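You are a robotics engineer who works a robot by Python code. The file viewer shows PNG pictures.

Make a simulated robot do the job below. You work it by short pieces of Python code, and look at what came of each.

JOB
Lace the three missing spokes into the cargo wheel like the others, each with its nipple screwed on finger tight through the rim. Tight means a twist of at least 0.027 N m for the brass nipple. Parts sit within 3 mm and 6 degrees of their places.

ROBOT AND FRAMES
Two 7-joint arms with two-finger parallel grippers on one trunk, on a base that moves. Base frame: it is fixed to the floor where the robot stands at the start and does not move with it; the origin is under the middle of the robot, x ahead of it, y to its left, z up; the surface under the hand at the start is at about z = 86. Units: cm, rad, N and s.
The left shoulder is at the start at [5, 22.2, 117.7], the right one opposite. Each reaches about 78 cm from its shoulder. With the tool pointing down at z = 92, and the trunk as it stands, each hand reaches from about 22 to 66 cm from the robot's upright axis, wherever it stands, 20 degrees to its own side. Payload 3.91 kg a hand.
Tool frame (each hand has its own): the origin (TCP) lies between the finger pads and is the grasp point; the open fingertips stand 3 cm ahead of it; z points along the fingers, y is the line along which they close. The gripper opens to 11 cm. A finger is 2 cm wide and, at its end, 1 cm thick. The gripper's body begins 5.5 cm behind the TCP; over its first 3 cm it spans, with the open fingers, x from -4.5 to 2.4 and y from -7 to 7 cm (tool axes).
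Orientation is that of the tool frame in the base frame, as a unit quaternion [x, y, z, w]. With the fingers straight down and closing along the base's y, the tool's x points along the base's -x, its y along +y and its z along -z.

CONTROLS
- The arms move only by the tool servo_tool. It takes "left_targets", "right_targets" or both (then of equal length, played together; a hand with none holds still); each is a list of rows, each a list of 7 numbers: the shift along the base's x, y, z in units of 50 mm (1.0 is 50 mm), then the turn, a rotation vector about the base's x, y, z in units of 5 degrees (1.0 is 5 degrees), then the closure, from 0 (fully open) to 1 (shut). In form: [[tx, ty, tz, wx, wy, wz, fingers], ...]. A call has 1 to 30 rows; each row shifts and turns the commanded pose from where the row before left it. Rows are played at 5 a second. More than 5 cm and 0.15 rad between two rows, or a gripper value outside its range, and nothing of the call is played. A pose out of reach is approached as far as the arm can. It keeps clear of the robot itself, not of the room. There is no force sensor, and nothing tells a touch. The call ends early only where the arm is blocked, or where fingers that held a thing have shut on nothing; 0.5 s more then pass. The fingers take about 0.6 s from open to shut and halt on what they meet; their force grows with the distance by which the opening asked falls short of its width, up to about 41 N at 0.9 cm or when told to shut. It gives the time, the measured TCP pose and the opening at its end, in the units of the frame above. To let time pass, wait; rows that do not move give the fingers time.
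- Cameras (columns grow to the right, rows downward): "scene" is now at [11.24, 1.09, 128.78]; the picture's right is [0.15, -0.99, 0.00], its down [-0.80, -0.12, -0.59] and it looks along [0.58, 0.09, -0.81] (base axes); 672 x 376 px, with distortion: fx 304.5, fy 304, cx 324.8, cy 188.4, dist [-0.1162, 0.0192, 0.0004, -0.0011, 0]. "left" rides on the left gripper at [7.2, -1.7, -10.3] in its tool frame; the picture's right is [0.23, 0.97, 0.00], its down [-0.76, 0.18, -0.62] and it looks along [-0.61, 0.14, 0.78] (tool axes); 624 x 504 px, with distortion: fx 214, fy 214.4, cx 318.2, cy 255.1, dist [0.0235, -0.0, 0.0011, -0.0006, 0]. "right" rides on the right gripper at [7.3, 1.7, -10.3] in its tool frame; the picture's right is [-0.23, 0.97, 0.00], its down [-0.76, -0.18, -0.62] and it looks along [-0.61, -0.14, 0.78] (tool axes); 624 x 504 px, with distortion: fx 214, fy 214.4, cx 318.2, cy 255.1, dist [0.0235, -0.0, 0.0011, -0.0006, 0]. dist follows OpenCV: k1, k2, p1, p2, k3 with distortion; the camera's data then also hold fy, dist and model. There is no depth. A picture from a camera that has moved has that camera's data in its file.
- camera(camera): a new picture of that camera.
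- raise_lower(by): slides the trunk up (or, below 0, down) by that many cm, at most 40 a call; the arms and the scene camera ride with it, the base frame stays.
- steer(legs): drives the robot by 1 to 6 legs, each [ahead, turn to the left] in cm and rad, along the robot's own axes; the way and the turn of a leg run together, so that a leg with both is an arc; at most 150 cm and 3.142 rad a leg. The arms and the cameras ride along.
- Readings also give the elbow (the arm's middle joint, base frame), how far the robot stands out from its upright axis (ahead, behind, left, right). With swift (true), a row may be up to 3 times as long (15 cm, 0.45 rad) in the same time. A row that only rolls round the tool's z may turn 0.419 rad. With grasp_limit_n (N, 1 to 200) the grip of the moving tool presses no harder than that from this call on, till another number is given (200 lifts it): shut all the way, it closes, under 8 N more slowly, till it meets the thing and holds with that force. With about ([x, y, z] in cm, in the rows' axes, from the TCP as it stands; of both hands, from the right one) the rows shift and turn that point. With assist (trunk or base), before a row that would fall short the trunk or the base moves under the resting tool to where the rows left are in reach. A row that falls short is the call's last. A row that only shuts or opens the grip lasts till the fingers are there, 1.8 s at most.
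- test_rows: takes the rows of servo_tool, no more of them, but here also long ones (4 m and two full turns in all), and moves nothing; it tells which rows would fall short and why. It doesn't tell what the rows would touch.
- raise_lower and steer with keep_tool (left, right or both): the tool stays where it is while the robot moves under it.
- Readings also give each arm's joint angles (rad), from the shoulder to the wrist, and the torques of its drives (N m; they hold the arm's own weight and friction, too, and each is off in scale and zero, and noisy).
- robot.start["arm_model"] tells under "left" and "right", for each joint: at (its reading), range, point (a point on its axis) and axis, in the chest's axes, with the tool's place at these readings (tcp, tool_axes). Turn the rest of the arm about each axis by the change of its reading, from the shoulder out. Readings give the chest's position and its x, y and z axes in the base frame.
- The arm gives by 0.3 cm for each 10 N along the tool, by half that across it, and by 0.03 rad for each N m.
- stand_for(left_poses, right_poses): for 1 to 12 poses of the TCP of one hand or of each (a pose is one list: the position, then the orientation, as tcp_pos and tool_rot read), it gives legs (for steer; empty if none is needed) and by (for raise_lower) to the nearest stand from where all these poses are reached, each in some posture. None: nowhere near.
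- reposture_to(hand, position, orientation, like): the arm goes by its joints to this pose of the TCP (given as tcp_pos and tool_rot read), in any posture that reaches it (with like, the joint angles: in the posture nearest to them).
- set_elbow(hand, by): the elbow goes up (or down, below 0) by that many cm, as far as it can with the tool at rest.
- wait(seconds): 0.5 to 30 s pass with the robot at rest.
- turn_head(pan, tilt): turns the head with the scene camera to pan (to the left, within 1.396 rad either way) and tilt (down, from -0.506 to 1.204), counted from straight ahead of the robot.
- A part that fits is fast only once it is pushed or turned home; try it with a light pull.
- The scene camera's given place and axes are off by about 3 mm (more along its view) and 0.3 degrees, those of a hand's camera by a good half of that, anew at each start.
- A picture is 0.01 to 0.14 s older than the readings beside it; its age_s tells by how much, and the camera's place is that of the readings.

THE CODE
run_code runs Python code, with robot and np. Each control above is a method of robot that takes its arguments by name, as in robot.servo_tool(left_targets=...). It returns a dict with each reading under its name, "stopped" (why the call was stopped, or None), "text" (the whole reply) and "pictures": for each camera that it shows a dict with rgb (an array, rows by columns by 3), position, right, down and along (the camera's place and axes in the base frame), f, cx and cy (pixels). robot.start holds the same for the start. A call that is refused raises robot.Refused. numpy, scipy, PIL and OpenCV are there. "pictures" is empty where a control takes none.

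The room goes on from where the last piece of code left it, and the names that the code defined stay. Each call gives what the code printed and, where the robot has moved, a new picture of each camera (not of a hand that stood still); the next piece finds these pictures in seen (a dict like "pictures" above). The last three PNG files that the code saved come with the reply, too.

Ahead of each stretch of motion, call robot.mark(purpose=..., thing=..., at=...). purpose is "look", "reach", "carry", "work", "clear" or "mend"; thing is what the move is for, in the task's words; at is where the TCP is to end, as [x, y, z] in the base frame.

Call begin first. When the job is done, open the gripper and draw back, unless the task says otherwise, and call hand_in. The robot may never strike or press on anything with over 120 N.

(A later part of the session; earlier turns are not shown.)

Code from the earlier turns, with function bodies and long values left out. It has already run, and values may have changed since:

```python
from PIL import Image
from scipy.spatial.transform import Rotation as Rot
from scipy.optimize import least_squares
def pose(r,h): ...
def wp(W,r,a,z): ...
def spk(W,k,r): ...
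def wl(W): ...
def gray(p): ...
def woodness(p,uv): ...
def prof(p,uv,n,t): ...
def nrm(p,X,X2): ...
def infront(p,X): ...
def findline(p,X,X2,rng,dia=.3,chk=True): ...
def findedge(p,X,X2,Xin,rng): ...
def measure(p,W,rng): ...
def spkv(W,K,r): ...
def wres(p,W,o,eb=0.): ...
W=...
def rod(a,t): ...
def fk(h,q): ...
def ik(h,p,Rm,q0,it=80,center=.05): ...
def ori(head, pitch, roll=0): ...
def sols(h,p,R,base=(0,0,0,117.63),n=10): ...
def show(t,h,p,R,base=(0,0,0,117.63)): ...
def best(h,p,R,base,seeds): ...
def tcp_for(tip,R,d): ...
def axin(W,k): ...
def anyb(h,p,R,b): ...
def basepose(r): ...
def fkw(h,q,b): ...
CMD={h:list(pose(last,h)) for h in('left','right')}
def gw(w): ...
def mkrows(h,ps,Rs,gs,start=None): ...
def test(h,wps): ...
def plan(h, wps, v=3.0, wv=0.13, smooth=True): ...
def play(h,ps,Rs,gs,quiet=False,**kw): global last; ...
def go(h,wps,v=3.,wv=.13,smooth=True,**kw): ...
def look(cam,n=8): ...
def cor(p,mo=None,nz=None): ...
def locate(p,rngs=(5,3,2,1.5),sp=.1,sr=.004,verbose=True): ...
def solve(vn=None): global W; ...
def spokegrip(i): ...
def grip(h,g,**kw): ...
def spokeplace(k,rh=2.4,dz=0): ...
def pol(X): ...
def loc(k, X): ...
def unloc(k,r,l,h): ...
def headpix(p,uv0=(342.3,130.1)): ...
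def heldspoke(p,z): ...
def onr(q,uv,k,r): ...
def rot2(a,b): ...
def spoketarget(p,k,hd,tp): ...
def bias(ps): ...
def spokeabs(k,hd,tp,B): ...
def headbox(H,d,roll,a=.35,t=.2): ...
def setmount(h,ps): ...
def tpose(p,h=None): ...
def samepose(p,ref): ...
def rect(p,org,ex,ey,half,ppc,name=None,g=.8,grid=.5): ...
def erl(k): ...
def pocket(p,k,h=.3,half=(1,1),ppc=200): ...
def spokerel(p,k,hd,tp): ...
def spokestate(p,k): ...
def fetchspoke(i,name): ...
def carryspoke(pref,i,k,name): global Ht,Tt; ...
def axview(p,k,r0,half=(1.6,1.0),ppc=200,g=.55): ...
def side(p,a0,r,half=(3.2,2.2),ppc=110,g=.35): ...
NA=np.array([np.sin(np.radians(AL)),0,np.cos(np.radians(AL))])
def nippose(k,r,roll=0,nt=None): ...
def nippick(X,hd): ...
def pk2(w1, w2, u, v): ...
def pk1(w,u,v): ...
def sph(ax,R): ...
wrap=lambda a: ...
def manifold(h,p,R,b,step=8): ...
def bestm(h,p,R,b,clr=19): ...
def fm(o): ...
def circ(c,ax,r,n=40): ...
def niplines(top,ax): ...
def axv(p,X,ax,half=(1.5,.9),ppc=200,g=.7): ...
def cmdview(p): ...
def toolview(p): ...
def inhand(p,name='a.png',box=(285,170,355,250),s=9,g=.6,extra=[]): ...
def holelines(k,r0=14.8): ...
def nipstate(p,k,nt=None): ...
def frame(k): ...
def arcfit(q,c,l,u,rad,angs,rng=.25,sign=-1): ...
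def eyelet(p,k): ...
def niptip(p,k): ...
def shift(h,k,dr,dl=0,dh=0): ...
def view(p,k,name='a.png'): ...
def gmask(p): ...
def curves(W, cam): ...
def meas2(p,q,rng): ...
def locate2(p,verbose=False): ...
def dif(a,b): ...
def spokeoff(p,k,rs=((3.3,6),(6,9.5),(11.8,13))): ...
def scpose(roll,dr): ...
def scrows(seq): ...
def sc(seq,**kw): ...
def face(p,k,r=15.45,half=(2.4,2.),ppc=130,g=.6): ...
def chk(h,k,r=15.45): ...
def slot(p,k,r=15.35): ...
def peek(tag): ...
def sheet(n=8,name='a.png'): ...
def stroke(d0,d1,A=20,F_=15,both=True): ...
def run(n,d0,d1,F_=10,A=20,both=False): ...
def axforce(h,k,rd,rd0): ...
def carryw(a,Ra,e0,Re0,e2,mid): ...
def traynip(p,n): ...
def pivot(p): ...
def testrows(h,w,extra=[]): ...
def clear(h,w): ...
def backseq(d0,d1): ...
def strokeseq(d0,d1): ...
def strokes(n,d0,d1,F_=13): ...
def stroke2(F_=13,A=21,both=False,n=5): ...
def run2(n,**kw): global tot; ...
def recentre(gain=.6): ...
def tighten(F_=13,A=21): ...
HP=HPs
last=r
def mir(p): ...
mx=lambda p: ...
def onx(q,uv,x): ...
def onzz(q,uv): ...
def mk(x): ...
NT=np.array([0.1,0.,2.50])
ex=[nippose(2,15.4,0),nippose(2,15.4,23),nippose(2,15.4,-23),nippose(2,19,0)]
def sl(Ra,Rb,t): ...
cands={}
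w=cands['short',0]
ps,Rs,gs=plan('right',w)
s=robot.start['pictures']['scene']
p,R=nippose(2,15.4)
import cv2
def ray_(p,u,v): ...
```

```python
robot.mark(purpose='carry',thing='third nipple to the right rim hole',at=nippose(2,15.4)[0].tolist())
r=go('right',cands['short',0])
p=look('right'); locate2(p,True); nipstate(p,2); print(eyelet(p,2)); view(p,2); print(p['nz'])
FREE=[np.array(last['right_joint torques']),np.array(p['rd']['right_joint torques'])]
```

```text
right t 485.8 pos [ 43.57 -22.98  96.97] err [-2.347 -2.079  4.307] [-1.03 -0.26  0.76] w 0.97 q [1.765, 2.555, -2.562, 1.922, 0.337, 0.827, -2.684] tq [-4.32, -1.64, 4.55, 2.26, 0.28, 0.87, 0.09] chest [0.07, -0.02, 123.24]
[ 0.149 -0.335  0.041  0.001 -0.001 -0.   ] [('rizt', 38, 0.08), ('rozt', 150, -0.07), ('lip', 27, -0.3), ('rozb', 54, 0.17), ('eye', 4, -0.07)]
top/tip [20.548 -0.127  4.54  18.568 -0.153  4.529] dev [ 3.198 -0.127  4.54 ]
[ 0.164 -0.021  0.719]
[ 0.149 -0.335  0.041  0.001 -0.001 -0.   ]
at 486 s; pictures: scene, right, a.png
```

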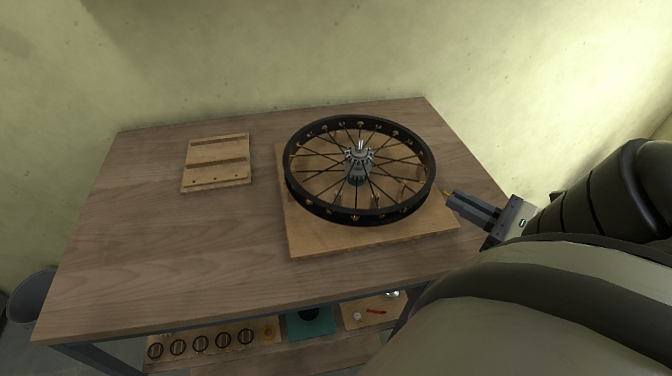

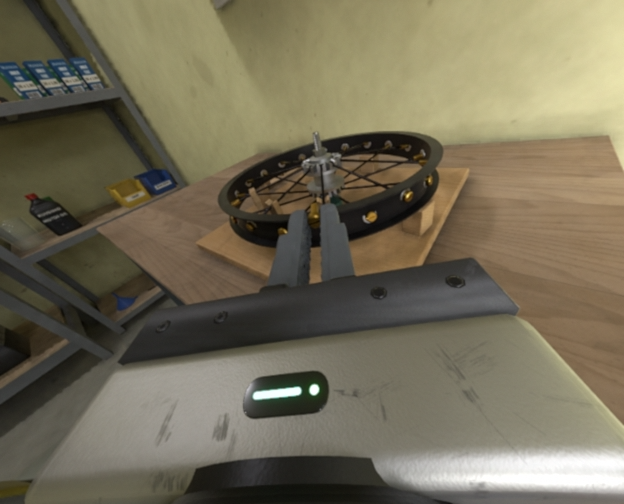

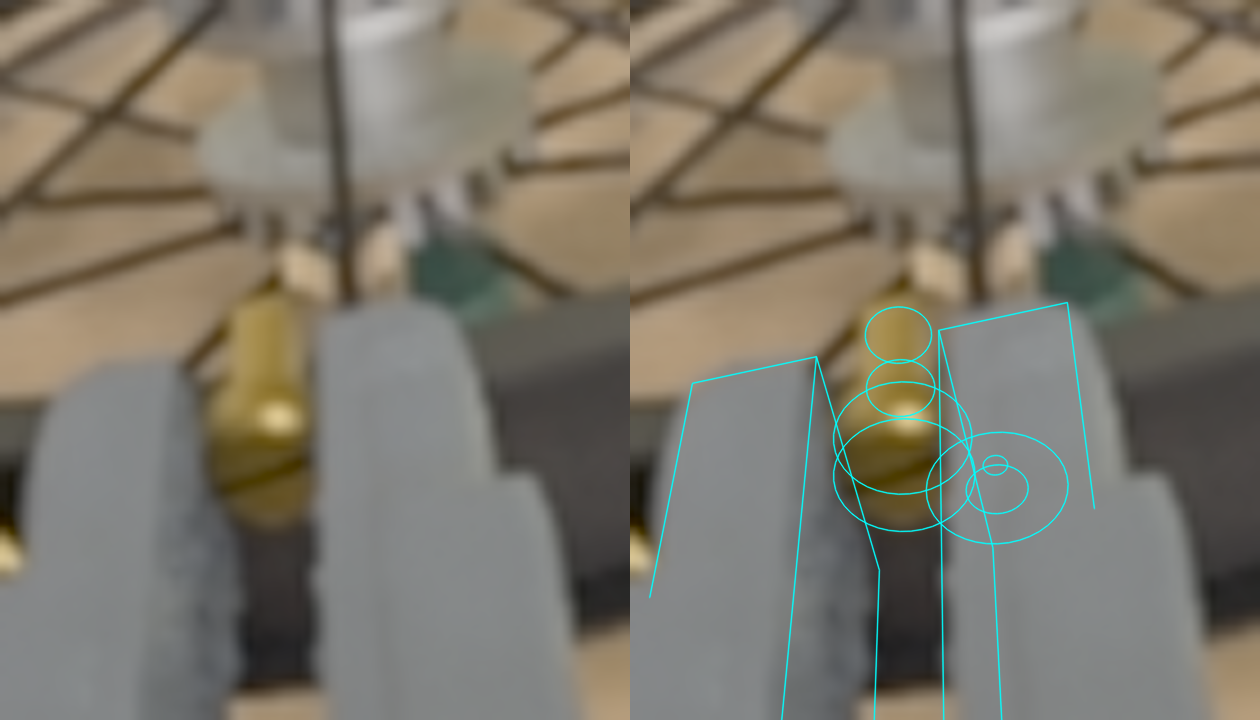

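```python
rng=np.array(robot.start['arm_model']['right']['range'])
cp=np.array(last['chest position']); CA=np.array(last['chest axes']).T
def fkw(q):
    t,R,pts,axs=fk('right',q); return cp+CA@t, Rot.from_matrix(CA@R), cp+pts@CA.T
def ikz(P,R,ez,q0):
    def f(q):
        t,Rq,pts=fkw(q); return np.r_[t-P,(Rq*R.inv()).as_rotvec()*30,(pts[3,2]-ez)*.5,(q-q0)*.01]
    s=least_squares(f,q0); return s.x,np.abs(s.fun[:7]).max(),fkw(s.x)[2]
q0=np.array(last['right_joint angles'])
print(fkw(q0)[0],fkw(q0)[2].round(1))
for nm,(P,R) in dict(now=pose(last,'right'),out=nippose(2,20.5),hole=nippose(2,15.4)).items():
    q=q0.copy(); print(nm)
    for ez in np.arange(118,92,-2.):
        q,e,pts=ikz(P,R,ez,q); print(ez,q.round(2),round(e,2),'margin',np.minimum(q-rng[:,0],rng[:,1]-q).round(2),pts[3].round(0))
```

```text
[ 43.653 -22.996  96.923] [[ 13.8  -9.2 123.2]
 [ 17.8 -14.3 123.2]
 [ 15.2 -22.7 121.8]
 [ 10.4 -42.4 116.9]
 [ 16.8 -41.9 110. ]
 [ 30.6 -36.8  97.1]
 [ 34.4 -32.8  97. ]]
now
118.0 [ 1.72  2.51 -2.58  1.93  0.42  0.85 -2.76] 0.0 margin [ 1.24  0.06 -0.01  0.59  2.44  1.16  0.25] [ 12. -43. 118.]
116.0 [ 1.8   2.6  -2.54  1.93  0.24  0.81 -2.61] 0.0 margin [ 1.17 -0.04  0.03  0.59  2.62  1.2   0.39] [  9. -42. 116.]
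114.0 [ 1.87  2.69 -2.49  1.93  0.07  0.79 -2.46] 0.0 margin [ 1.1  -0.12  0.07  0.59  2.8   1.21  0.55] [  7. -41. 114.]
112.0 [ 1.94  2.77 -2.45  1.93 -0.11  0.79 -2.31] 0.0 margin [ 1.03 -0.2   0.12  0.59  2.75  1.21  0.69] [  6. -39. 112.]
110.0 [ 2.01  2.85 -2.4   1.93 -0.28  0.81 -2.17] 0.0 margin [ 0.96 -0.28  0.17  0.59  2.59  1.19  0.84] [  5. -38. 110.]
108.0 [ 2.08  2.92 -2.34  1.93 -0.43  0.85 -2.04] 0.0 margin [ 0.89 -0.35  0.22  0.59  2.43  1.16  0.97] [  4. -36. 108.]
106.0 [ 2.16  2.99 -2.28  1.93 -0.58  0.9  -1.92] 0.0 margin [ 0.81 -0.42  0.28  0.59  2.28  1.11  1.09] [  3. -34. 106.]
104.0 [ 2.24  3.05 -2.22  1.93 -0.71  0.97 -1.81] 0.0 margin [ 0.73 -0.49  0.35  0.59  2.15  1.04  1.19] [  3. -32. 104.]
102.0 [ 2.33  3.12 -2.14  1.93 -0.84  1.05 -1.71] 0.0 margin [ 0.64 -0.55  0.42  0.59  2.02  0.96  1.29] [  3. -29. 102.]
100.0 [ 2.43  3.18 -2.05  1.93 -0.96  1.14 -1.63] 0.0 margin [ 0.53 -0.61  0.51  0.59  1.9   0.86  1.37] [  4. -27. 100.]
98.0 [ 2.56  3.23 -1.95  1.93 -1.08  1.26 -1.55] 0.0 margin [ 0.41 -0.67  0.62  0.59  1.78  0.75  1.45] [  5. -24.  98.]
96.0 [ 2.71  3.28 -1.81  1.93 -1.21  1.41 -1.48] 0.0 margin [ 0.26 -0.72  0.75  0.59  1.65  0.59  1.52] [  7. -20.  96.]
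94.0 [ 2.97  3.31 -1.58  1.93 -1.39  1.67 -1.41] 0.0 margin [-0.   -0.75  0.98  0.59  1.47  0.34  1.59] [ 12. -15.  94.]
out
118.0 [ 1.76  2.22 -2.89  1.76  0.79  1.07 -3.07] 0.0 margin [ 1.21  0.34 -0.32  0.75  2.07  0.93 -0.07] [ 19. -44. 118.]
116.0 [ 1.83  2.38 -2.8   1.76  0.58  0.97 -2.92] 0.0 margin [ 1.14  0.19 -0.24  0.75  2.28  1.04  0.08] [ 15. -43. 116.]
114.0 [ 1.9   2.51 -2.73  1.76  0.38  0.9  -2.76] 0.0 margin [ 1.07  0.06 -0.16  0.75  2.49  1.11  0.24] [ 12. -42. 114.]
112.0 [ 1.96  2.62 -2.66  1.76  0.18  0.87 -2.61] 0.0 margin [ 1.01 -0.05 -0.09  0.75  2.69  1.14  0.4 ] [ 10. -41. 112.]
110.0 [ 2.02  2.72 -2.59  1.76 -0.02  0.86 -2.45] 0.0 margin [ 0.94 -0.15 -0.02  0.75  2.84  1.15  0.55] [  8. -39. 110.]
108.0 [ 2.09  2.81 -2.51  1.76 -0.21  0.87 -2.3 ] 0.0 margin [ 0.88 -0.25  0.05  0.75  2.65  1.14  0.7 ] [  6. -37. 108.]
106.0 [ 2.16  2.9  -2.44  1.76 -0.39  0.91 -2.16] 0.0 margin [ 0.8  -0.33  0.13  0.75  2.47  1.1   0.85] [  5. -35. 106.]
104.0 [ 2.24  2.98 -2.36  1.76 -0.56  0.96 -2.03] 0.0 margin [ 0.73 -0.42  0.21  0.75  2.3   1.05  0.97] [  5. -33. 104.]
102.0 [ 2.33  3.06 -2.27  1.76 -0.72  1.03 -1.91] 0.0 margin [ 0.64 -0.5   0.3   0.75  2.14  0.97  1.09] [  4. -30. 102.]
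100.0 [ 2.43  3.14 -2.16  1.76 -0.87  1.12 -1.81] 0.0 margin [ 0.54 -0.57  0.4   0.75  1.99  0.88  1.19] [  4. -27. 100.]
98.0 [ 2.55  3.21 -2.04  1.76 -1.02  1.24 -1.72] 0.0 margin [ 0.42 -0.64  0.53  0.75  1.84  0.77  1.28] [  5. -24.  98.]
96.0 [ 2.71  3.27 -1.88  1.76 -1.18  1.4  -1.64] 0.0 margin [ 0.26 -0.71  0.69  0.75  1.68  0.61  1.36] [  7. -20.  96.]
94.0 [ 2.97  3.32 -1.61  1.76 -1.41  1.66 -1.56] 0.0 margin [-0.   -0.75  0.96  0.75  1.46  0.35  1.44] [ 12. -15.  94.]
hole
118.0 [ 1.81  2.09 -2.91  1.82  0.98  1.01 -3.18] 0.0 margin [ 1.16  0.48 -0.35  0.7   1.88  1.   -0.18] [ 24. -43. 118.]
116.0 [ 1.88  2.24 -2.85  1.82  0.79  0.89 -3.06] 0.0 margin [ 1.09  0.33 -0.28  0.7   2.07  1.12 -0.06] [ 20. -43. 116.]
114.0 [ 1.94  2.36 -2.79  1.82  0.59  0.8  -2.92] 0.0 margin [ 1.03  0.2  -0.22  0.7   2.27  1.21  0.08] [ 17. -43. 114.]
112.0 [ 2.    2.47 -2.73  1.82  0.38  0.74 -2.76] 0.0 margin [ 0.96  0.09 -0.16  0.7   2.48  1.26  0.24] [ 14. -42. 112.]
110.0 [ 2.06  2.58 -2.67  1.82  0.16  0.71 -2.59] 0.0 margin [ 0.9  -0.01 -0.1   0.7   2.7   1.3   0.42] [ 12. -40. 110.]
108.0 [ 2.13  2.68 -2.61  1.82 -0.06  0.7  -2.41] 0.0 margin [ 0.84 -0.11 -0.04  0.7   2.8   1.3   0.59] [ 10. -39. 108.]
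106.0 [ 2.19  2.77 -2.54  1.82 -0.28  0.72 -2.23] 0.0 margin [ 0.78 -0.21  0.02  0.7   2.58  1.28  0.77] [  9. -37. 106.]
104.0 [ 2.26  2.86 -2.47  1.82 -0.48  0.77 -2.07] 0.0 margin [ 0.71 -0.3   0.09  0.7   2.38  1.24  0.93] [  7. -35. 104.]
102.0 [ 2.34  2.95 -2.4   1.82 -0.68  0.83 -1.93] 0.0 margin [ 0.63 -0.39  0.17  0.7   2.19  1.17  1.07] [  7. -32. 102.]
100.0 [ 2.43  3.04 -2.3   1.82 -0.85  0.93 -1.81] 0.0 margin [ 0.53 -0.48  0.26  0.7   2.01  1.08  1.19] [  6. -29. 100.]
98.0 [ 2.54  3.13 -2.19  1.82 -1.02  1.04 -1.7 ] 0.0 margin [ 0.42 -0.57  0.37  0.7   1.84  0.96  1.3 ] [  7. -26.  98.]
96.0 [ 2.69  3.22 -2.05  1.81 -1.19  1.2  -1.61] 0.0 margin [ 0.28 -0.66  0.52  0.7   1.67  0.8   1.39] [  8. -21.  96.]
94.0 [ 2.96  3.32 -1.78  1.81 -1.44  1.49 -1.54] 0.0 margin [ 0.   -0.76  0.79  0.7   1.43  0.52  1.46] [ 12. -15.  94.]
at 486 s; pictures: none, as the robot has not moved
```

```python
cp0=cp.copy()
def setbase(hd,z):
    global cp,CA
    cp=np.array([cp0[0],cp0[1],z]); CA=Rot.from_rotvec([0,0,hd]).as_matrix()
P,R=nippose(2,15.4)
for z in (123.2,118,113,108):
    qs=np.array([2.06,2.58,-2.67,1.82,0.16,0.71,-2.59])
    for hd in (0.675,.55,.4,.25,.1,0):
        setbase(hd,z); best=None; q=qs.copy()
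        qs,_,_=ikz(P,R,z-13,qs)
        for ez in np.arange(z-4,z-26,-2.):
            q,e,pts=ikz(P,R,ez,qs); m=np.minimum(q-rng[:,0],rng[:,1]-q); m[6]-=.4
            if e<.05 and (best is None or m.min()>best[0]): best=(m.min(),q,pts[3])
        print(z,hd,round(best[0],2),best[1].round(2),best[2].round(0))
setbase(.6744,123.24)
for nm,(u,v) in dict(fl=(97,478),fr=(1192,450)).items():
    d=ray_(s:=robot.start['pictures']['scene'],u/2,v/2); o=np.array(s['position']); print(nm,o+d*(85.7-o[2])/d[2])
pl=[list(x[0])+list(x[1].as_quat()) for x in (nippose(2,15.4,-22),nippose(2,15.4,22),nippose(2,20.5))]
print(robot.stand_for(right_poses=[[float(v) for v in x] for x in pl])['text'])
```

```text
123.2 0.675 -0.08 [ 2.09  2.62 -2.64  1.82  0.08  0.7  -2.51] [ 11. -40. 109.]
123.2 0.55 -0.12 [ 2.28  2.63 -2.68  1.82 -0.26  0.64 -2.25] [  9. -39. 105.]
123.2 0.4 -0.19 [ 2.58  2.76 -2.7   1.8  -0.84  0.73 -1.81] [  6. -35.  99.]
123.2 0.25 -0.4 [ 2.73  2.6  -2.96  1.76 -0.77  0.63 -1.85] [  6. -38.  99.]
123.2 0.1 -0.69 [ 2.96  2.5  -3.26  1.68 -0.71  0.56 -1.88] [  7. -39.  99.]
123.2 0 -0.89 [ 3.13  2.49 -3.46  1.62 -0.67  0.54 -1.89] [  7. -40.  99.]
118 0.675 -0.01 [ 1.92  2.58 -2.53  1.99  0.21  0.63 -2.54] [ 11. -41. 108.]
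118 0.55 -0.03 [ 2.13  2.53 -2.59  1.99 -0.08  0.54 -2.3 ] [  9. -42. 104.]
118 0.4 -0.11 [ 2.5   2.68 -2.65  1.97 -0.86  0.62 -1.66] [  6. -37.  96.]
118 0.25 -0.28 [ 2.71  2.62 -2.84  1.92 -1.01  0.62 -1.53] [  6. -37.  94.]
118 0.1 -0.57 [ 2.93  2.52 -3.13  1.85 -0.99  0.55 -1.53] [  6. -39.  94.]
118 0 -0.76 [ 3.1   2.49 -3.33  1.79 -0.98  0.53 -1.53] [  6. -40.  94.]
113 0.675 0.01 [ 1.76  2.56 -2.38  2.13  0.34  0.58 -2.55] [ 11. -43. 107.]
113 0.55 0.1 [ 1.96  2.46 -2.45  2.13  0.1   0.46 -2.34] [  9. -44. 103.]
113 0.4 -0.02 [ 2.37  2.52 -2.59  2.11 -0.72  0.47 -1.62] [  6. -41.  95.]
113 0.25 -0.18 [ 2.72  2.62 -2.75  2.06 -1.21  0.64 -1.24] [  6. -37.  89.]
113 0.1 -0.47 [ 2.94  2.52 -3.04  1.98 -1.24  0.57 -1.21] [  6. -39.  89.]
113 0 -0.67 [ 3.11  2.5  -3.23  1.92 -1.24  0.55 -1.2 ] [  6. -40.  89.]
108 0.675 -0.04 [ 1.69  2.61 -2.19  2.24  0.28  0.52 -2.37] [  9. -42. 104.]
108 0.55 0.14 [ 1.8   2.42 -2.25  2.25  0.26  0.41 -2.36] [  9. -45. 102.]
108 0.4 0.17 [ 1.99  2.2  -2.4   2.23  0.26  0.31 -2.35] [ 10. -47. 100.]
108 0.25 -0.1 [ 2.76  2.61 -2.67  2.17 -1.38  0.68 -0.96] [  7. -38.  84.]
108 0.1 -0.39 [ 2.99  2.52 -2.96  2.09 -1.43  0.63 -0.92] [  7. -39.  84.]
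108 0 -0.59 [ 3.16  2.51 -3.15  2.02 -1.46  0.62 -0.9 ] [  7. -40.  84.]
fl [24.704 50.884 85.7  ]
fr [ 41.56  -42.989  85.7  ]
legs: []
by: 0.0
at 486 s; pictures: scene
```

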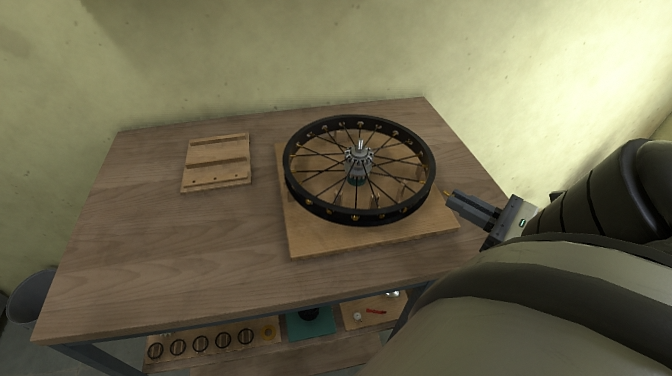

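```python
rs=np.random.default_rng(0)
def ikb(P,R,q0):
    def f(q):
        t,Rq,pts=fkw(q); return np.r_[t-P,(Rq*R.inv()).as_rotvec()*30,(q-q0)*.01]
    s=least_squares(f,np.clip(q0,rng[:,0]+1e-3,rng[:,1]-1e-3),bounds=(rng[:,0],rng[:,1]),max_nfev=40); return s.x,np.abs(s.fun[:6]).max()
sol=[]
for i in range(80):
    q,e=ikb(P,R,rs.uniform(rng[:,0],rng[:,1]))
    if e<.05:
        m=np.minimum(q-rng[:,0],rng[:,1]-q); m[6]-=.4; sol.append((m.min(),q,fkw(q)[2][3]))
for x in sorted(sol,key=lambda x:x[1][0]): print(round(x[0],2),x[1].round(2),x[2].round(0))
print()
for z in (123.2,118,113,108):
    qs=np.array([2.06,2.58,-2.67,1.82,0.16,0.71,-2.59])
    for hd in (.8,.95,1.1):
        setbase(hd,z); best=None; q=qs.copy()
        qs,_,_=ikz(P,R,z-9,qs)
        for ez in np.arange(z+4,z-20,-1.):
            q,e,pts=ikz(P,R,ez,qs); m=np.minimum(q-rng[:,0],rng[:,1]-q); m[6]-=.4
            if e<.05 and (best is None or m.min()>best[0]): best=(m.min(),q,pts[3])
        print(z,hd,round(best[0],2),best[1].round(2),best[2].round(0))
setbase(.6744,123.24)
```

```text
0.0 [-1.15  0.69  0.4   1.81 -2.71 -0.75  0.35] [ 15. -42. 112.]
0.0 [-1.15  0.69  0.4   1.81 -2.71 -0.75  0.35] [ 15. -42. 112.]
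0.0 [-1.15  0.69  0.4   1.81 -2.71 -0.75  0.35] [ 15. -42. 112.]
-0.3 [-1.15  1.58 -0.4   1.81  1.46  1.52  2.91] [ 37. -37. 121.]
-0.19 [-1.15  0.69  0.4   1.81  0.43  0.75 -2.79] [ 15. -42. 112.]
0.01 [-1.14  0.67  0.41  1.81 -2.75 -0.75  0.37] [ 14. -42. 112.]
-0.14 [-1.13  0.66  0.42  1.81  0.36  0.74 -2.74] [ 14. -42. 112.]
-0.11 [-1.12  0.64  0.43  1.81  0.32  0.73 -2.71] [ 13. -41. 111.]
0.03 [-1.12  0.63  0.43  1.81 -2.83 -0.73  0.44] [ 13. -41. 111.]
0.18 [-0.98  0.41  0.57  1.81 -0.2   0.71 -2.3 ] [  9. -38. 107.]
0.04 [-0.94  0.35  0.61  1.81  2.82 -0.73  0.94] [  8. -36. 106.]
0.16 [-0.9   0.3   0.65  1.81  2.7  -0.76  1.04] [  8. -35. 104.]
0.18 [-0.89  0.29  0.66  1.81  2.68 -0.76  1.05] [  8. -35. 104.]
0.2 [-0.88  0.28  0.67  1.81  2.66 -0.77  1.07] [  7. -35. 104.]
0.24 [-0.87  0.26  0.68  1.81  2.62 -0.78  1.1 ] [  7. -34. 104.]
0.37 [-0.78  0.17  0.76  1.81 -0.71  0.85 -1.91] [  7. -31. 102.]
0.44 [-0.71  0.1   0.83  1.81 -0.85  0.92 -1.81] [  6. -29. 100.]
0.47 [-0.68  0.07  0.86  1.81 -0.9   0.95 -1.78] [  6. -28.  99.]
0.37 [-0.53 -0.04  1.01  1.81  2.04 -1.11  1.48] [  7. -24.  97.]
0.36 [-0.53 -0.04  1.01  1.81 -1.11  1.12 -1.66] [  7. -24.  97.]
-0.31 [-0.51  1.58 -1.03  1.81  1.46  1.52  2.91] [ 37. -37. 121.]
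0.34 [-0.48 -0.06  1.06  1.81  1.98 -1.17  1.51] [  8. -22.  96.]
0.32 [-0.45 -0.08  1.1   1.81 -1.2   1.21 -1.61] [  8. -21.  96.]
0.26 [-0.31 -0.14  1.23  1.81 -1.33  1.35 -1.56] [ 10. -18.  95.]
0.49 [-0.26  1.58 -1.28  1.81 -1.69 -1.51 -0.23] [ 37. -37. 121.]
0.22 [-0.17 -0.18  1.37  1.81  1.7  -1.5   1.6 ] [ 12. -14.  94.]
0.22 [-0.16 -0.18  1.38  1.81 -1.45  1.51 -1.54] [ 12. -14.  94.]
0.21 [-0.11 -0.19  1.43  1.81  1.65 -1.56  1.61] [ 13. -13.  94.]
0.2 [-0.04 -0.2   1.5   1.81  1.6  -1.63  1.61] [ 15. -12.  94.]
0.2 [ 0.02 -0.2   1.56  1.82  1.55 -1.69  1.62] [ 16. -11.  94.]
-0.31 [ 0.04  1.58 -1.58  1.81  1.45  1.51  2.91] [ 36. -37. 121.]
0.49 [ 0.14  1.58 -1.68  1.81 -1.69 -1.51 -0.23] [ 36. -37. 121.]
0.49 [ 0.16  1.58 -1.7   1.81 -1.69 -1.51 -0.23] [ 36. -37. 121.]
0.14 [ 0.19 -0.19  1.73  1.82  1.42 -1.87  1.6 ] [20. -8. 94.]
0.13 [ 0.2  -0.19  1.74  1.81 -1.73  1.88 -1.54] [20. -8. 94.]
0.49 [ 0.21  1.58 -1.75  1.81 -1.69 -1.51 -0.23] [ 36. -37. 121.]
0.11 [ 0.22 -0.18  1.76  1.82  1.4  -1.89  1.6 ] [20. -8. 94.]
0.06 [ 0.28 -0.17  1.82  1.81 -1.79  1.95 -1.56] [22. -7. 95.]
0.0 [ 0.33 -0.15  1.87  1.82  1.3  -2.01  1.57] [23. -6. 95.]
0.0 [ 0.33 -0.15  1.87  1.81 -1.84  2.01 -1.57] [23. -6. 95.]
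-0.31 [ 0.48  1.58 -2.02  1.81  1.45  1.51  2.91] [ 36. -38. 121.]
-0.31 [ 0.5   1.58 -2.04  1.81  1.45  1.51  2.91] [ 36. -38. 121.]
0.28 [ 0.75  1.58 -2.28  1.82 -1.69 -1.51 -0.23] [ 36. -38. 121.]
0.0 [ 1.03  1.58 -2.57  1.82 -1.7  -1.5  -0.23] [ 36. -38. 121.]
0.0 [ 1.03  1.58 -2.57  1.82 -1.7  -1.5  -0.23] [ 36. -38. 121.]
0.0 [ 1.03  1.58 -2.57  1.82 -1.7  -1.5  -0.23] [ 36. -38. 121.]
0.0 [ 1.03  1.58 -2.57  1.82 -1.7  -1.5  -0.23] [ 36. -38. 121.]
-0.31 [ 1.03  1.58 -2.57  1.81  1.45  1.5   2.91] [ 36. -38. 121.]
-0.31 [ 1.03  1.58 -2.57  1.81  1.45  1.5   2.91] [ 36. -38. 121.]
0.0 [ 2.17  1.56  2.57  1.82 -1.68 -1.52 -0.23] [ 37. -37. 121.]
0.0 [ 2.17  1.56  2.57  1.82 -1.68 -1.52 -0.23] [ 37. -37. 121.]
-0.3 [2.17 1.56 2.57 1.82 1.46 1.52 2.91] [ 37. -37. 121.]
-0.3 [2.17 1.56 2.57 1.82 1.46 1.52 2.91] [ 37. -37. 121.]
0.39 [ 2.57  1.56  2.16  1.82 -1.69 -1.52 -0.23] [ 37. -37. 121.]
-0.31 [2.86 1.57 1.88 1.81 1.45 1.51 2.91] [ 37. -37. 121.]
0.0 [ 2.97  1.57  1.77  1.82 -1.69 -1.51 -0.23] [ 37. -37. 121.]
-0.31 [2.97 1.57 1.77 1.81 1.45 1.51 2.91] [ 37. -37. 121.]
0.0 [ 2.97  1.57  1.77  1.82 -1.69 -1.51 -0.23] [ 37. -37. 121.]
-0.31 [2.97 1.57 1.77 1.81 1.45 1.51 2.91] [ 37. -37. 121.]

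123.2 0.8 -0.1 [ 1.94  2.67 -2.61  1.79  0.26  0.81 -2.65] [ 13. -39. 112.]
123.2 0.95 -0.18 [ 1.81  2.74 -2.61  1.74  0.41  0.95 -2.75] [ 16. -37. 115.]
123.2 1.1 -0.25 [ 1.69  2.77 -2.69  1.65  0.6   1.12 -2.85] [ 20. -35. 118.]
118 0.8 -0.1 [ 1.78  2.67 -2.49  1.96  0.34  0.75 -2.64] [ 13. -40. 111.]
118 0.95 -0.18 [ 1.62  2.73 -2.53  1.9   0.53  0.92 -2.78] [ 16. -38. 115.]
118 1.1 -0.25 [ 1.51  2.78 -2.61  1.82  0.67  1.11 -2.86] [ 20. -35. 118.]
113 0.8 -0.09 [ 1.59  2.64 -2.37  2.1   0.51  0.73 -2.69] [ 13. -41. 111.]
113 0.95 -0.19 [ 1.44  2.73 -2.42  2.04  0.65  0.92 -2.79] [ 16. -38. 115.]
113 1.1 -0.28 [ 1.37  2.85 -2.49  1.95  0.68  1.08 -2.79] [ 18. -35. 117.]
108 0.8 -0.1 [ 1.41  2.65 -2.21  2.21  0.65  0.74 -2.7 ] [ 13. -41. 111.]
108 0.95 -0.29 [ 1.38  2.86 -2.25  2.15  0.56  0.85 -2.61] [ 13. -37. 112.]
108 1.1 -0.49 [ 1.39  3.06 -2.27  2.06  0.47  0.95 -2.5 ] [ 12. -34. 112.]
at 486 s; pictures: none, as the robot has not moved
```

```python
def setb(a,t,z):
    global cp,CA
    h0=.6744; hm=h0+t/2; L=a*(np.sinc(t/2/np.pi))
    cp=np.array([cp0[0]+L*np.cos(hm),cp0[1]+L*np.sin(hm),z]); CA=Rot.from_rotvec([0,0,h0+t]).as_matrix()
from scipy.optimize import minimize
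def bestq(P,R,q0,m7=.4):
    def ce(x):
        t,Rq,pts=fkw(x[:7]); return np.r_[(t-P)/30,(Rq*R.inv()).as_rotvec()]
    ex_=np.array([0,0,0,0,0,0,m7])
    ci=lambda x:np.r_[x[:7]-rng[:,0]-ex_-x[7],rng[:,1]-x[:7]-ex_-x[7]]
    s=minimize(lambda x:-x[7]+.002*np.sum((x[:7]-q0)**2),np.r_[q0,0],constraints=[dict(type='eq',fun=ce),dict(type='ineq',fun=ci)],method='SLSQP',options=dict(maxiter=60))
    return s.x[7],s.x[:7],np.abs(ce(s.x)).max()
qs=np.array([2.06,2.58,-2.67,1.82,0.16,0.71,-2.59])
for z in (123.2,115,110,105):
    for a in (-16,-8,0,6):
        o=[]
        for t in (.3,.15,0,-.1,-.2,-.3):
            setb(a,t,z); m,q,e=bestq(P,R,qs); o.append(round(float(m),2) if e<1e-3 and abs(q[0]-2)<1 else None)
        print(z,a,o)
setb(0,0,123.24)
```

```text
123.2 -16 [-0.08, -0.07, -0.13, -0.17, None, None]
123.2 -8 [-0.14, -0.06, -0.09, -0.13, -0.17, -0.23]
123.2 0 [-0.18, -0.1, -0.07, -0.09, -0.12, -0.17]
123.2 6 [-0.19, -0.13, -0.08, -0.08, -0.1, -0.13]
115 -16 [-0.05, 0.07, -0.03, -0.1, None, None]
115 -8 [-0.14, -0.01, 0.06, -0.01, -0.09, -0.16]
115 0 [-0.18, -0.1, 0.02, 0.07, 0.01, -0.06]
115 6 [-0.2, -0.14, -0.04, 0.03, 0.07, 0.01]
110 -16 [-0.04, 0.14, 0.02, -0.05, None, None]
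110 -8 [-0.14, -0.0, 0.17, 0.1, -0.07, -0.12]
110 0 [-0.19, -0.1, 0.03, 0.13, 0.17, 0.05]
110 6 [-0.2, -0.15, -0.05, 0.03, 0.13, 0.19]
105 -16 [-0.03, 0.18, 0.22, -0.0, -0.34, None]
105 -8 [-0.15, -0.0, 0.2, 0.3, 0.17, -0.1]
105 0 [-0.2, -0.12, 0.02, 0.14, 0.22, 0.24]
105 6 [None, -0.16, -0.07, 0.01, 0.12, 0.17]
at 486 s; pictures: none, as the robot has not moved
```

```python
Pn,Rn=pose(last,'right')
for (t,z) in [(0,123.2),(0,119),(0,115),(0,110.2),(-.08,110.2),(-.17,110.2)]:
    setb(0,t,z); print(t,z,[(round(float(x[0]),2),x[1].round(2)) for x in (bestq(Pn,Rn,q0,0),)], round(bestq(*nippose(2,20.5),qs,0)[0],2), round(bestq(P,R,qs)[0],2))
for (t,z) in [(-.08,123.2),(-.17,123.2)]:
    setb(0,t,z); print(t,z,round(bestq(Pn,Rn,q0,0)[0],2))
setb(0,0,123.24)
robot.mark(purpose='mend',thing='make joint room for the right arm at the right rim hole',at=Pn.tolist())
r=robot.raise_lower(by=-13,keep_tool='both'); last=r; print(r['text'])
```

```text
0 123.2 [(0.01, array([ 1.76,  2.56, -2.56,  1.93,  0.33,  0.83, -2.68]))] -0.07 -0.07
0 119 [(0.11, array([ 1.51,  2.46, -2.46,  2.05,  0.6 ,  0.87, -2.84]))] -0.01 0.0
0 115 [(0.12, array([ 1.29,  2.45, -2.31,  2.15,  0.74,  0.91, -2.88]))] 0.08 0.02
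0 110.2 [(0.1, array([ 1.02,  2.47, -2.11,  2.25,  0.89,  1.  , -2.9 ]))] 0.12 0.03
-0.08 110.2 [(0.15, array([ 1.12,  2.41, -2.06,  2.26,  0.84,  0.86, -2.85]))] 0.18 0.11
-0.17 110.2 [(0.23, array([ 1.27,  2.33, -2.03,  2.28,  0.76,  0.7 , -2.77]))] 0.25 0.19
-0.08 123.2 0.01
-0.17 123.2 -0.0
clock: 488.3
left_tcp_pos: [14.5, 47.64, 104.86]
left_tool_rot: [0.85, 0.368, 0.346, -0.151]
left_grip_width: 10.97
left_joint angles: [0.773, 0.874, -0.234, 2.409, 0.853, -2.012, -2.269]
left_joint torques: [7.44, 4.6, 4.3, 0.02, -0.69, 0.59, -0.03]
left_elbow: [-12.27, 47.36, 97.81]
right_tcp_pos: [43.55, -23.01, 96.93]
right_tool_rot: [0.65, 0.286, 0.649, -0.274]
right_grip_width: 0.97
right_joint angles: [1.216, 2.562, -2.136, 2.241, 0.709, 0.86, -2.74]
right_joint torques: [-4.37, 2.21, 4.13, 0.72, 0.15, 0.82, 0.01]
right_elbow: [11.14, -42.34, 117.77]
trunk travel left (down, up): [-34.4, 13.8]
robot x, y, heading: [0.22, 0.24, 0.675]
stands out: [44.7, 29.3, 52.1, 52.7]
chest position: [0.03, 0.0, 110.34]
chest axes: [[0.7811, 0.6244, 0.0001], [-0.6244, 0.7811, 0.0], [-0.0001, 0.0, 1.0]]
head pan, tilt: [-0.7, 0.799]
at 488 s; pictures: scene
```

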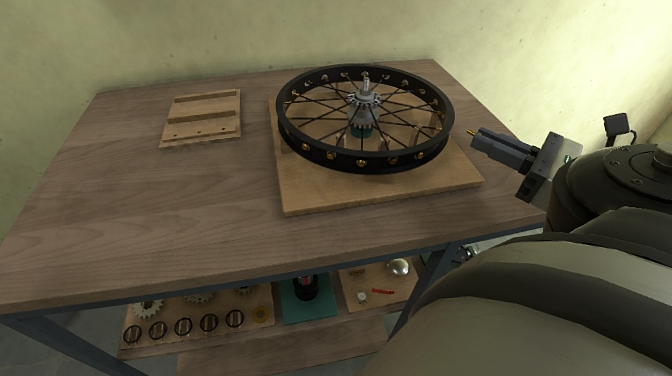

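```python
r=robot.steer(legs=[[0,-0.17]],keep_tool='right'); last=r; print(r['text'])
```

```text
clock: 490.7
left_tcp_pos: [22.36, 44.55, 104.82]
left_tool_rot: [0.878, 0.295, 0.356, -0.121]
left_grip_width: 10.97
left_joint angles: [0.775, 0.881, -0.239, 2.407, 0.859, -2.005, -2.265]
left_joint torques: [7.78, 4.56, 4.0, -0.76, -0.56, 0.42, -0.02]
left_elbow: [-4.33, 48.59, 97.76]
right_tcp_pos: [43.54, -22.98, 96.92]
right_tool_rot: [0.65, 0.285, 0.65, -0.274]
right_grip_width: 0.97
right_joint angles: [1.307, 2.337, -2.058, 2.271, 0.735, 0.688, -2.751]
right_joint torques: [-3.27, 1.7, 5.52, 1.32, 0.19, 0.86, 0.0]
right_elbow: [9.34, -46.12, 114.02]
trunk travel left (down, up): [-34.6, 13.7]
robot x, y, heading: [-0.13, 0.32, 0.503]
stands out: [44.8, 29.3, 52.2, 52.2]
chest position: [0.04, 0.0, 110.35]
chest axes: [[0.8752, 0.4838, 0.0], [-0.4838, 0.8752, 0.0], [0.0, 0.0, 1.0]]
head pan, tilt: [-0.7, 0.799]
at 491 s; pictures: scene, right, left
```

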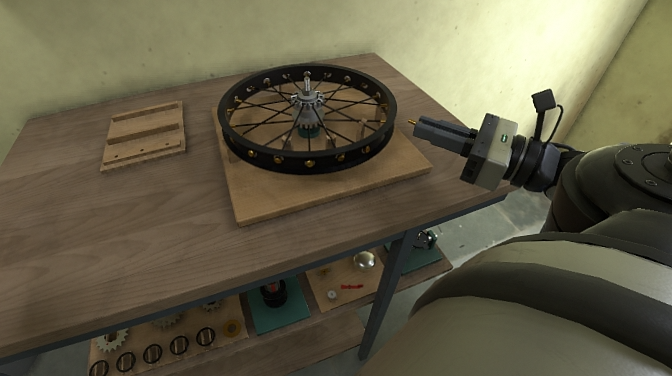

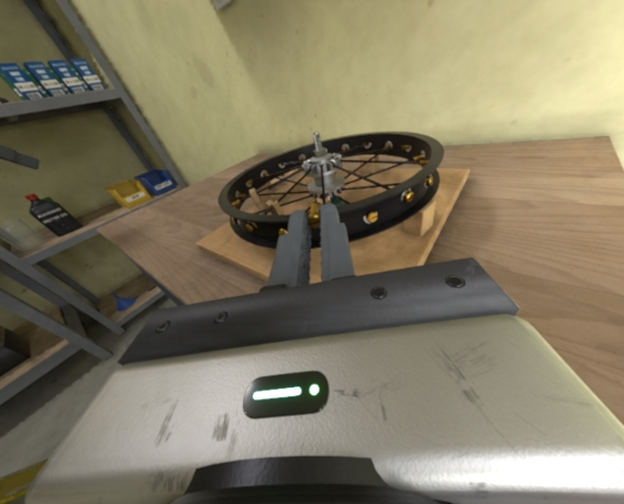

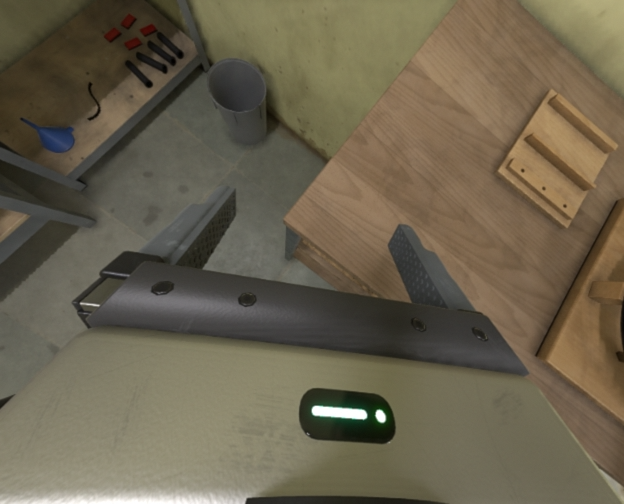

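```python
CMD['right']=list(pose(last,'right')); CMD['left']=list(pose(last,'left'))
cp=np.array(last['chest position']); CA=np.array(last['chest axes']).T
q0=np.array(last['right_joint angles'])
for nm,(P,R) in dict(now=pose(last,'right'),out=nippose(2,19),hole=nippose(2,15.4)).items():
    q=q0.copy(); print(nm)
    for ez in np.arange(114,94,-2.):
        q,e,pts=ikz(P,R,ez,q); print(ez,q.round(2),round(e,2),'margin',np.minimum(q-rng[:,0],rng[:,1]-q).round(2),pts[3].round(0))
p=look('right'); locate2(p,True); nipstate(p,2)
```

```text
now
114.0 [ 1.34  2.35 -2.07  2.27  0.7   0.67 -2.72] 0.0 margin [1.63 0.21 0.5  0.24 2.16 1.33 0.28] [  9. -46. 114.]
112.0 [ 1.44  2.4  -2.1   2.27  0.57  0.62 -2.6 ] 0.0 margin [1.52 0.17 0.47 0.24 2.3  1.39 0.4 ] [  7. -46. 112.]
110.0 [ 1.54  2.44 -2.12  2.27  0.42  0.58 -2.47] 0.0 margin [1.43 0.13 0.45 0.24 2.44 1.43 0.54] [  6. -45. 110.]
108.0 [ 1.63  2.48 -2.13  2.27  0.26  0.55 -2.32] 0.0 margin [1.34 0.08 0.43 0.24 2.61 1.46 0.68] [  5. -45. 108.]
106.0 [ 1.71  2.52 -2.14  2.27  0.09  0.54 -2.16] 0.0 margin [1.26 0.04 0.42 0.24 2.77 1.47 0.84] [  4. -44. 106.]
104.0 [ 1.79  2.57 -2.15  2.27 -0.08  0.54 -2.  ] 0.0 margin [ 1.18 -0.    0.42  0.24  2.78  1.47  1.  ] [  3. -44. 104.]
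102.0 [ 1.87  2.61 -2.15  2.27 -0.25  0.55 -1.85] 0.0 margin [ 1.1  -0.05  0.42  0.24  2.61  1.46  1.15] [  3. -43. 102.]
100.0 [ 1.95  2.65 -2.15  2.27 -0.41  0.58 -1.7 ] 0.0 margin [ 1.02 -0.09  0.42  0.24  2.45  1.43  1.3 ] [  2. -42. 100.]
98.0 [ 2.02  2.7  -2.14  2.27 -0.55  0.62 -1.57] 0.0 margin [ 0.95 -0.13  0.42  0.24  2.31  1.39  1.43] [  2. -41.  98.]
96.0 [ 2.1   2.74 -2.13  2.27 -0.68  0.66 -1.46] 0.0 margin [ 0.87 -0.18  0.43  0.24  2.18  1.34  1.54] [  2. -39.  96.]
out
114.0 [ 1.23  2.12 -2.17  2.18  0.98  0.82 -3.04] 0.0 margin [ 1.73  0.44  0.39  0.33  1.88  1.19 -0.04] [ 16. -47. 114.]
112.0 [ 1.39  2.19 -2.24  2.18  0.86  0.73 -2.95] 0.0 margin [1.58 0.38 0.32 0.33 2.   1.27 0.05] [ 13. -47. 112.]
110.0 [ 1.52  2.25 -2.29  2.18  0.72  0.66 -2.84] 0.0 margin [1.45 0.31 0.28 0.33 2.14 1.35 0.17] [ 11. -47. 110.]
108.0 [ 1.62  2.31 -2.32  2.18  0.57  0.6  -2.7 ] 0.0 margin [1.34 0.25 0.25 0.33 2.29 1.4  0.3 ] [ 10. -46. 108.]
106.0 [ 1.72  2.38 -2.33  2.18  0.4   0.56 -2.55] 0.0 margin [1.25 0.19 0.23 0.33 2.46 1.45 0.45] [  8. -46. 106.]
104.0 [ 1.8   2.44 -2.34  2.18  0.21  0.53 -2.39] 0.0 margin [1.16 0.13 0.22 0.33 2.65 1.48 0.61] [  7. -45. 104.]
102.0 [ 1.88  2.5  -2.34  2.18  0.02  0.52 -2.21] 0.0 margin [1.09 0.07 0.22 0.33 2.85 1.49 0.79] [  6. -44. 102.]
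100.0 [ 1.96  2.56 -2.34  2.18 -0.18  0.53 -2.03] 0.0 margin [1.01 0.01 0.23 0.33 2.68 1.48 0.97] [  5. -43. 100.]
98.0 [ 2.03  2.62 -2.33  2.18 -0.37  0.55 -1.87] 0.0 margin [ 0.94 -0.05  0.24  0.33  2.5   1.45  1.13] [  4. -42.  98.]
96.0 [ 2.1   2.68 -2.31  2.18 -0.54  0.59 -1.72] 0.0 margin [ 0.86 -0.11  0.25  0.33  2.33  1.42  1.28] [  3. -40.  96.]
hole
114.0 [ 1.15  2.01 -2.05  2.19  1.16  0.79 -3.16] 0.0 margin [ 1.81  0.55  0.51  0.32  1.7   1.22 -0.16] [ 19. -46. 114.]
112.0 [ 1.35  2.07 -2.17  2.19  1.06  0.69 -3.09] 0.0 margin [ 1.62  0.5   0.39  0.32  1.8   1.31 -0.09] [ 17. -47. 112.]
110.0 [ 1.51  2.12 -2.26  2.19  0.94  0.61 -3.  ] 0.0 margin [1.46 0.44 0.31 0.32 1.92 1.4  0.  ] [ 15. -47. 110.]
108.0 [ 1.63  2.18 -2.31  2.19  0.8   0.54 -2.89] 0.0 margin [1.33 0.38 0.26 0.32 2.06 1.47 0.11] [ 14. -47. 108.]
106.0 [ 1.74  2.25 -2.35  2.19  0.63  0.48 -2.75] 0.0 margin [1.23 0.32 0.22 0.32 2.23 1.53 0.26] [ 12. -46. 106.]
104.0 [ 1.84  2.31 -2.37  2.19  0.43  0.43 -2.57] 0.0 margin [1.13 0.26 0.19 0.32 2.43 1.58 0.43] [ 11. -46. 104.]
102.0 [ 1.92  2.37 -2.39  2.19  0.2   0.4  -2.36] 0.0 margin [1.05 0.2  0.18 0.32 2.66 1.6  0.64] [  9. -45. 102.]
100.0 [ 2.    2.43 -2.39  2.19 -0.05  0.4  -2.14] 0.0 margin [0.97 0.13 0.17 0.32 2.81 1.61 0.86] [  8. -44. 100.]
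98.0 [ 2.07  2.49 -2.39  2.19 -0.29  0.41 -1.92] 0.0 margin [0.89 0.07 0.17 0.32 2.57 1.6  1.09] [  7. -43.  98.]
96.0 [ 2.15  2.56 -2.39  2.19 -0.52  0.45 -1.72] 0.0 margin [0.82 0.01 0.18 0.32 2.34 1.56 1.28] [  7. -42.  96.]
[ 0.204 -0.349  0.105  0.002 -0.003 -0.002] [('rizt', 38, 0.07), ('rozt', 151, -0.09), ('lip', 27, -0.26), ('rozb', 54, 0.21), ('eye', 4, -0.03)]
top/tip [20.49  -0.209  4.561 18.51  -0.232  4.554] dev [-0.007  0.081 -0.145]
at 491 s; pictures: none, as the robot has not moved
```

```python
r=robot.set_elbow(hand='right',by=-7.5); last=r; print(r['text'])
CMD['right']=list(pose(last,'right'))
p=look('right'); locate2(p,True); nipstate(p,2)
t,Rt=tpose(p); print(t-CMD['right'][0],(Rt*CMD['right'][1].inv()).as_rotvec(degrees=True))
w=[(nippose(2,20.0)[0]+[0,0,.3],nippose(2,20)[1],None,1.6),(*nippose(2,17.5),None,.8)]
print(testrows('right',w,ex), clear('right',w))
```

```text
clock: 491.9
left_tcp_pos: [22.39, 44.54, 104.82]
left_tool_rot: [0.878, 0.295, 0.356, -0.121]
left_grip_width: 10.97
left_joint angles: [0.773, 0.885, -0.241, 2.409, 0.857, -2.002, -2.262]
left_joint torques: [7.76, 5.34, 4.39, -0.17, -0.51, 0.43, 0.03]
left_elbow: [-4.61, 48.9, 97.97]
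right_tcp_pos: [43.53, -22.99, 96.91]
right_tool_rot: [0.65, 0.285, 0.649, -0.274]
right_grip_width: 0.97
right_joint angles: [1.676, 2.501, -2.145, 2.271, 0.169, 0.539, -2.239]
right_joint torques: [-3.66, -1.11, 5.39, 1.88, 0.4, 0.57, -0.03]
right_elbow: [4.5, -44.78, 107.08]
trunk travel left (down, up): [-34.6, 13.7]
robot x, y, heading: [-0.13, 0.32, 0.503]
stands out: [44.8, 29.3, 52.3, 52.5]
chest position: [-0.01, 0.08, 110.54]
chest axes: [[0.8752, 0.4837, -0.0001], [-0.4837, 0.8752, 0.0], [0.0001, 0.0, 1.0]]
head pan, tilt: [-0.7, 0.799]
[ 0.206 -0.36   0.099  0.002 -0.003 -0.001] [('rizt', 38, 0.07), ('rozt', 151, -0.06), ('lip', 29, -0.2), ('rozb', 54, 0.19), ('eye', 4, -0.04)]
top/tip [20.503 -0.191  4.545 18.523 -0.212  4.537] dev [-0.008  0.101 -0.15 ]
[ 0.075 -0.062 -0.159] [ 0.186 -0.128 -0.083]
every row is in reach [3.2 2.7 2.4 2.1 1.6 1.  0.4 0.  0. ]
at 492 s; pictures: scene
```

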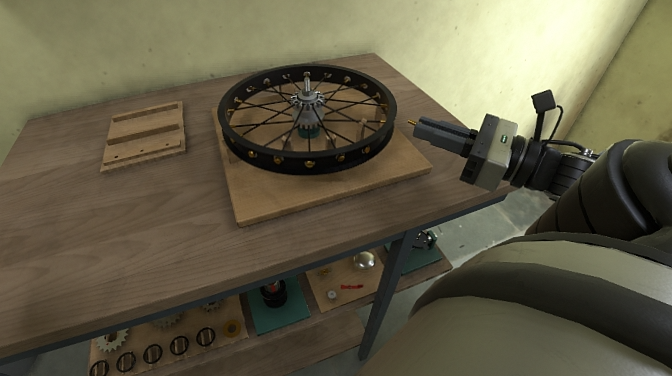

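```python
robot.mark(purpose='carry',thing='third nipple to the right rim hole',at=nippose(2,15.4)[0].tolist())
off=np.array([-.075,.06,.15])
w=[(nippose(2,19.6)[0]+[0,0,.4]+off,nippose(2,20)[1],None,1.6),(nippose(2,17.45)[0]+off,nippose(2,20)[1],None,.8)]
r=go('right',w); print([l for l in r['text'].split('\n') if 'reach' in l or 'allow' in l or 'elbow' in l])
p=look('right'); locate2(p,True); nipstate(p,2); print(eyelet(p,2)); view(p,2)
FREE=[np.array(last['right_joint torques'])]
```

```text
right t 493.9 pos [ 45.75 -20.83  92.85] err [-0.022  0.083  0.052] [-0.4  -0.08  0.07] w 0.97 q [1.845, 2.403, -2.353, 2.192, 0.215, 0.469, -2.384] tq [-1.61, -2.46, 5.07, 3.01, 0.3, 0.57, 0.09] chest [-0.09, 0.09, 110.31]
['left_elbow: [-4.33, 48.92, 97.71]', 'right_elbow: [7.8, -45.18, 103.53]', "right joints allow a turn about the tool's z of: [6.109, -1.047]"]
[ 0.159 -0.386  0.197  0.002 -0.     0.003] [('rizt', 33, 0.05), ('rozt', 144, -0.06), ('lip', 46, -0.16), ('rozb', 57, 0.08), ('eye', 6, 0.09), ('eye', 4, 1.1), ('eye', 14, -0.19)]
top/tip [17.414  0.081 -0.003 15.436  0.067 -0.002] dev [-0.045  0.177 -0.155]
[0.058 0.076 0.783]
at 494 s; pictures: scene, right, a.png
```

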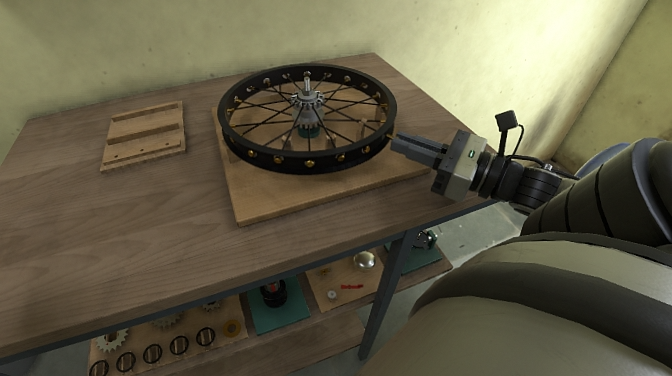

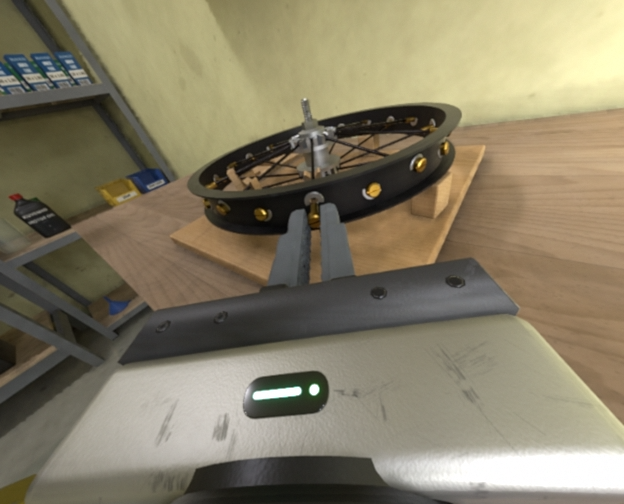

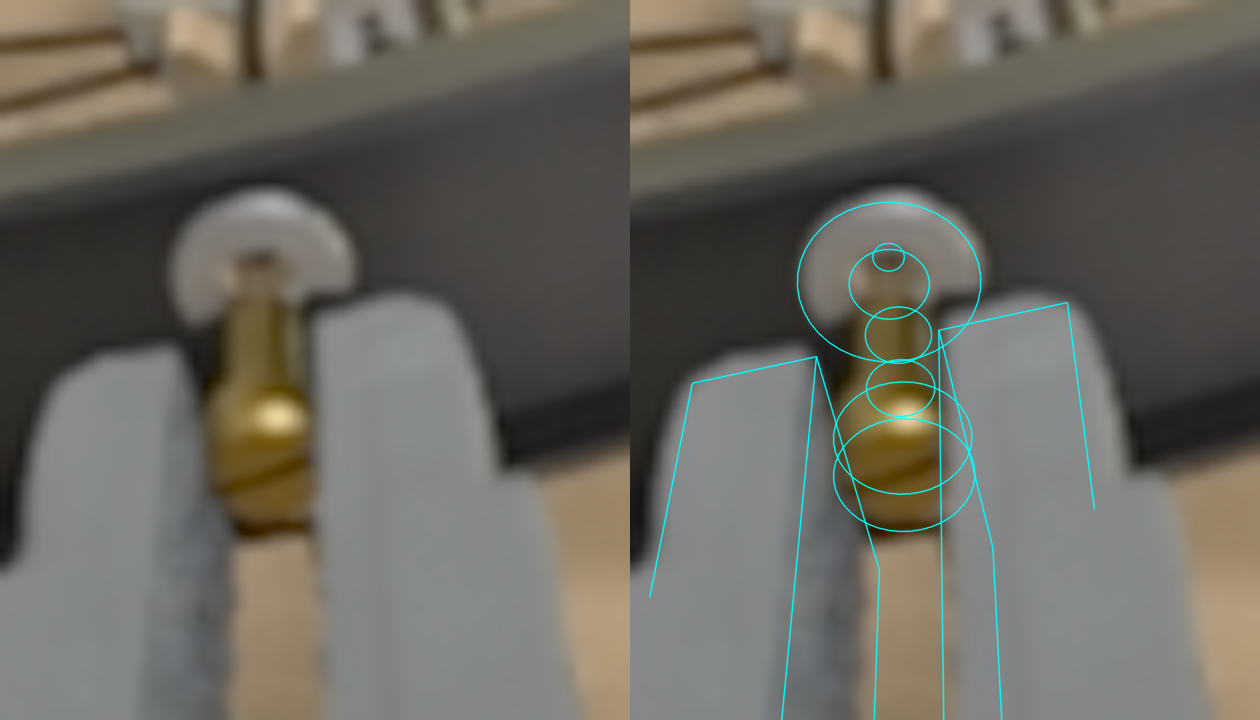

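```python
try: print(niptip(p))
except Exception as e: print(e)
Rn=CMD['right'][1]
r=go('right',[(shift('right',2,-.42,-.03,0.),Rn,None,.15)],smooth=False)
p=look('right'); locate2(p,True); nipstate(p,2); print(eyelet(p,2)); view(p,2)
FREE.append(np.array(last['right_joint torques']))
```

```text
niptip() missing 1 required positional argument: 'k'
right t 494.8 pos [ 46.01 -20.58  93.02] err [-0.033  0.01   0.16 ] [-0.07 -0.03  0.04] w 0.97 q [1.857, 2.395, -2.358, 2.194, 0.218, 0.456, -2.384] tq [-1.61, -2.79, 5.31, 2.23, 0.3, 0.54, 0.03] chest [-0.08, 0.09, 110.31]
[ 0.284 -0.351  0.09   0.002 -0.001  0.004] [('rizt', 38, 0.06), ('rozt', 139, -0.05), ('lip', 46, -0.13), ('rozb', 56, 0.11), ('eye', 6, -0.01), ('eye', 4, 0.99), ('eye', 14, -0.11)]
top/tip [17.004  0.053  0.027 15.026  0.04   0.031] dev [-0.035  0.179 -0.124]
[0.044 0.06  0.789]
at 495 s; pictures: scene, right, a.png
```

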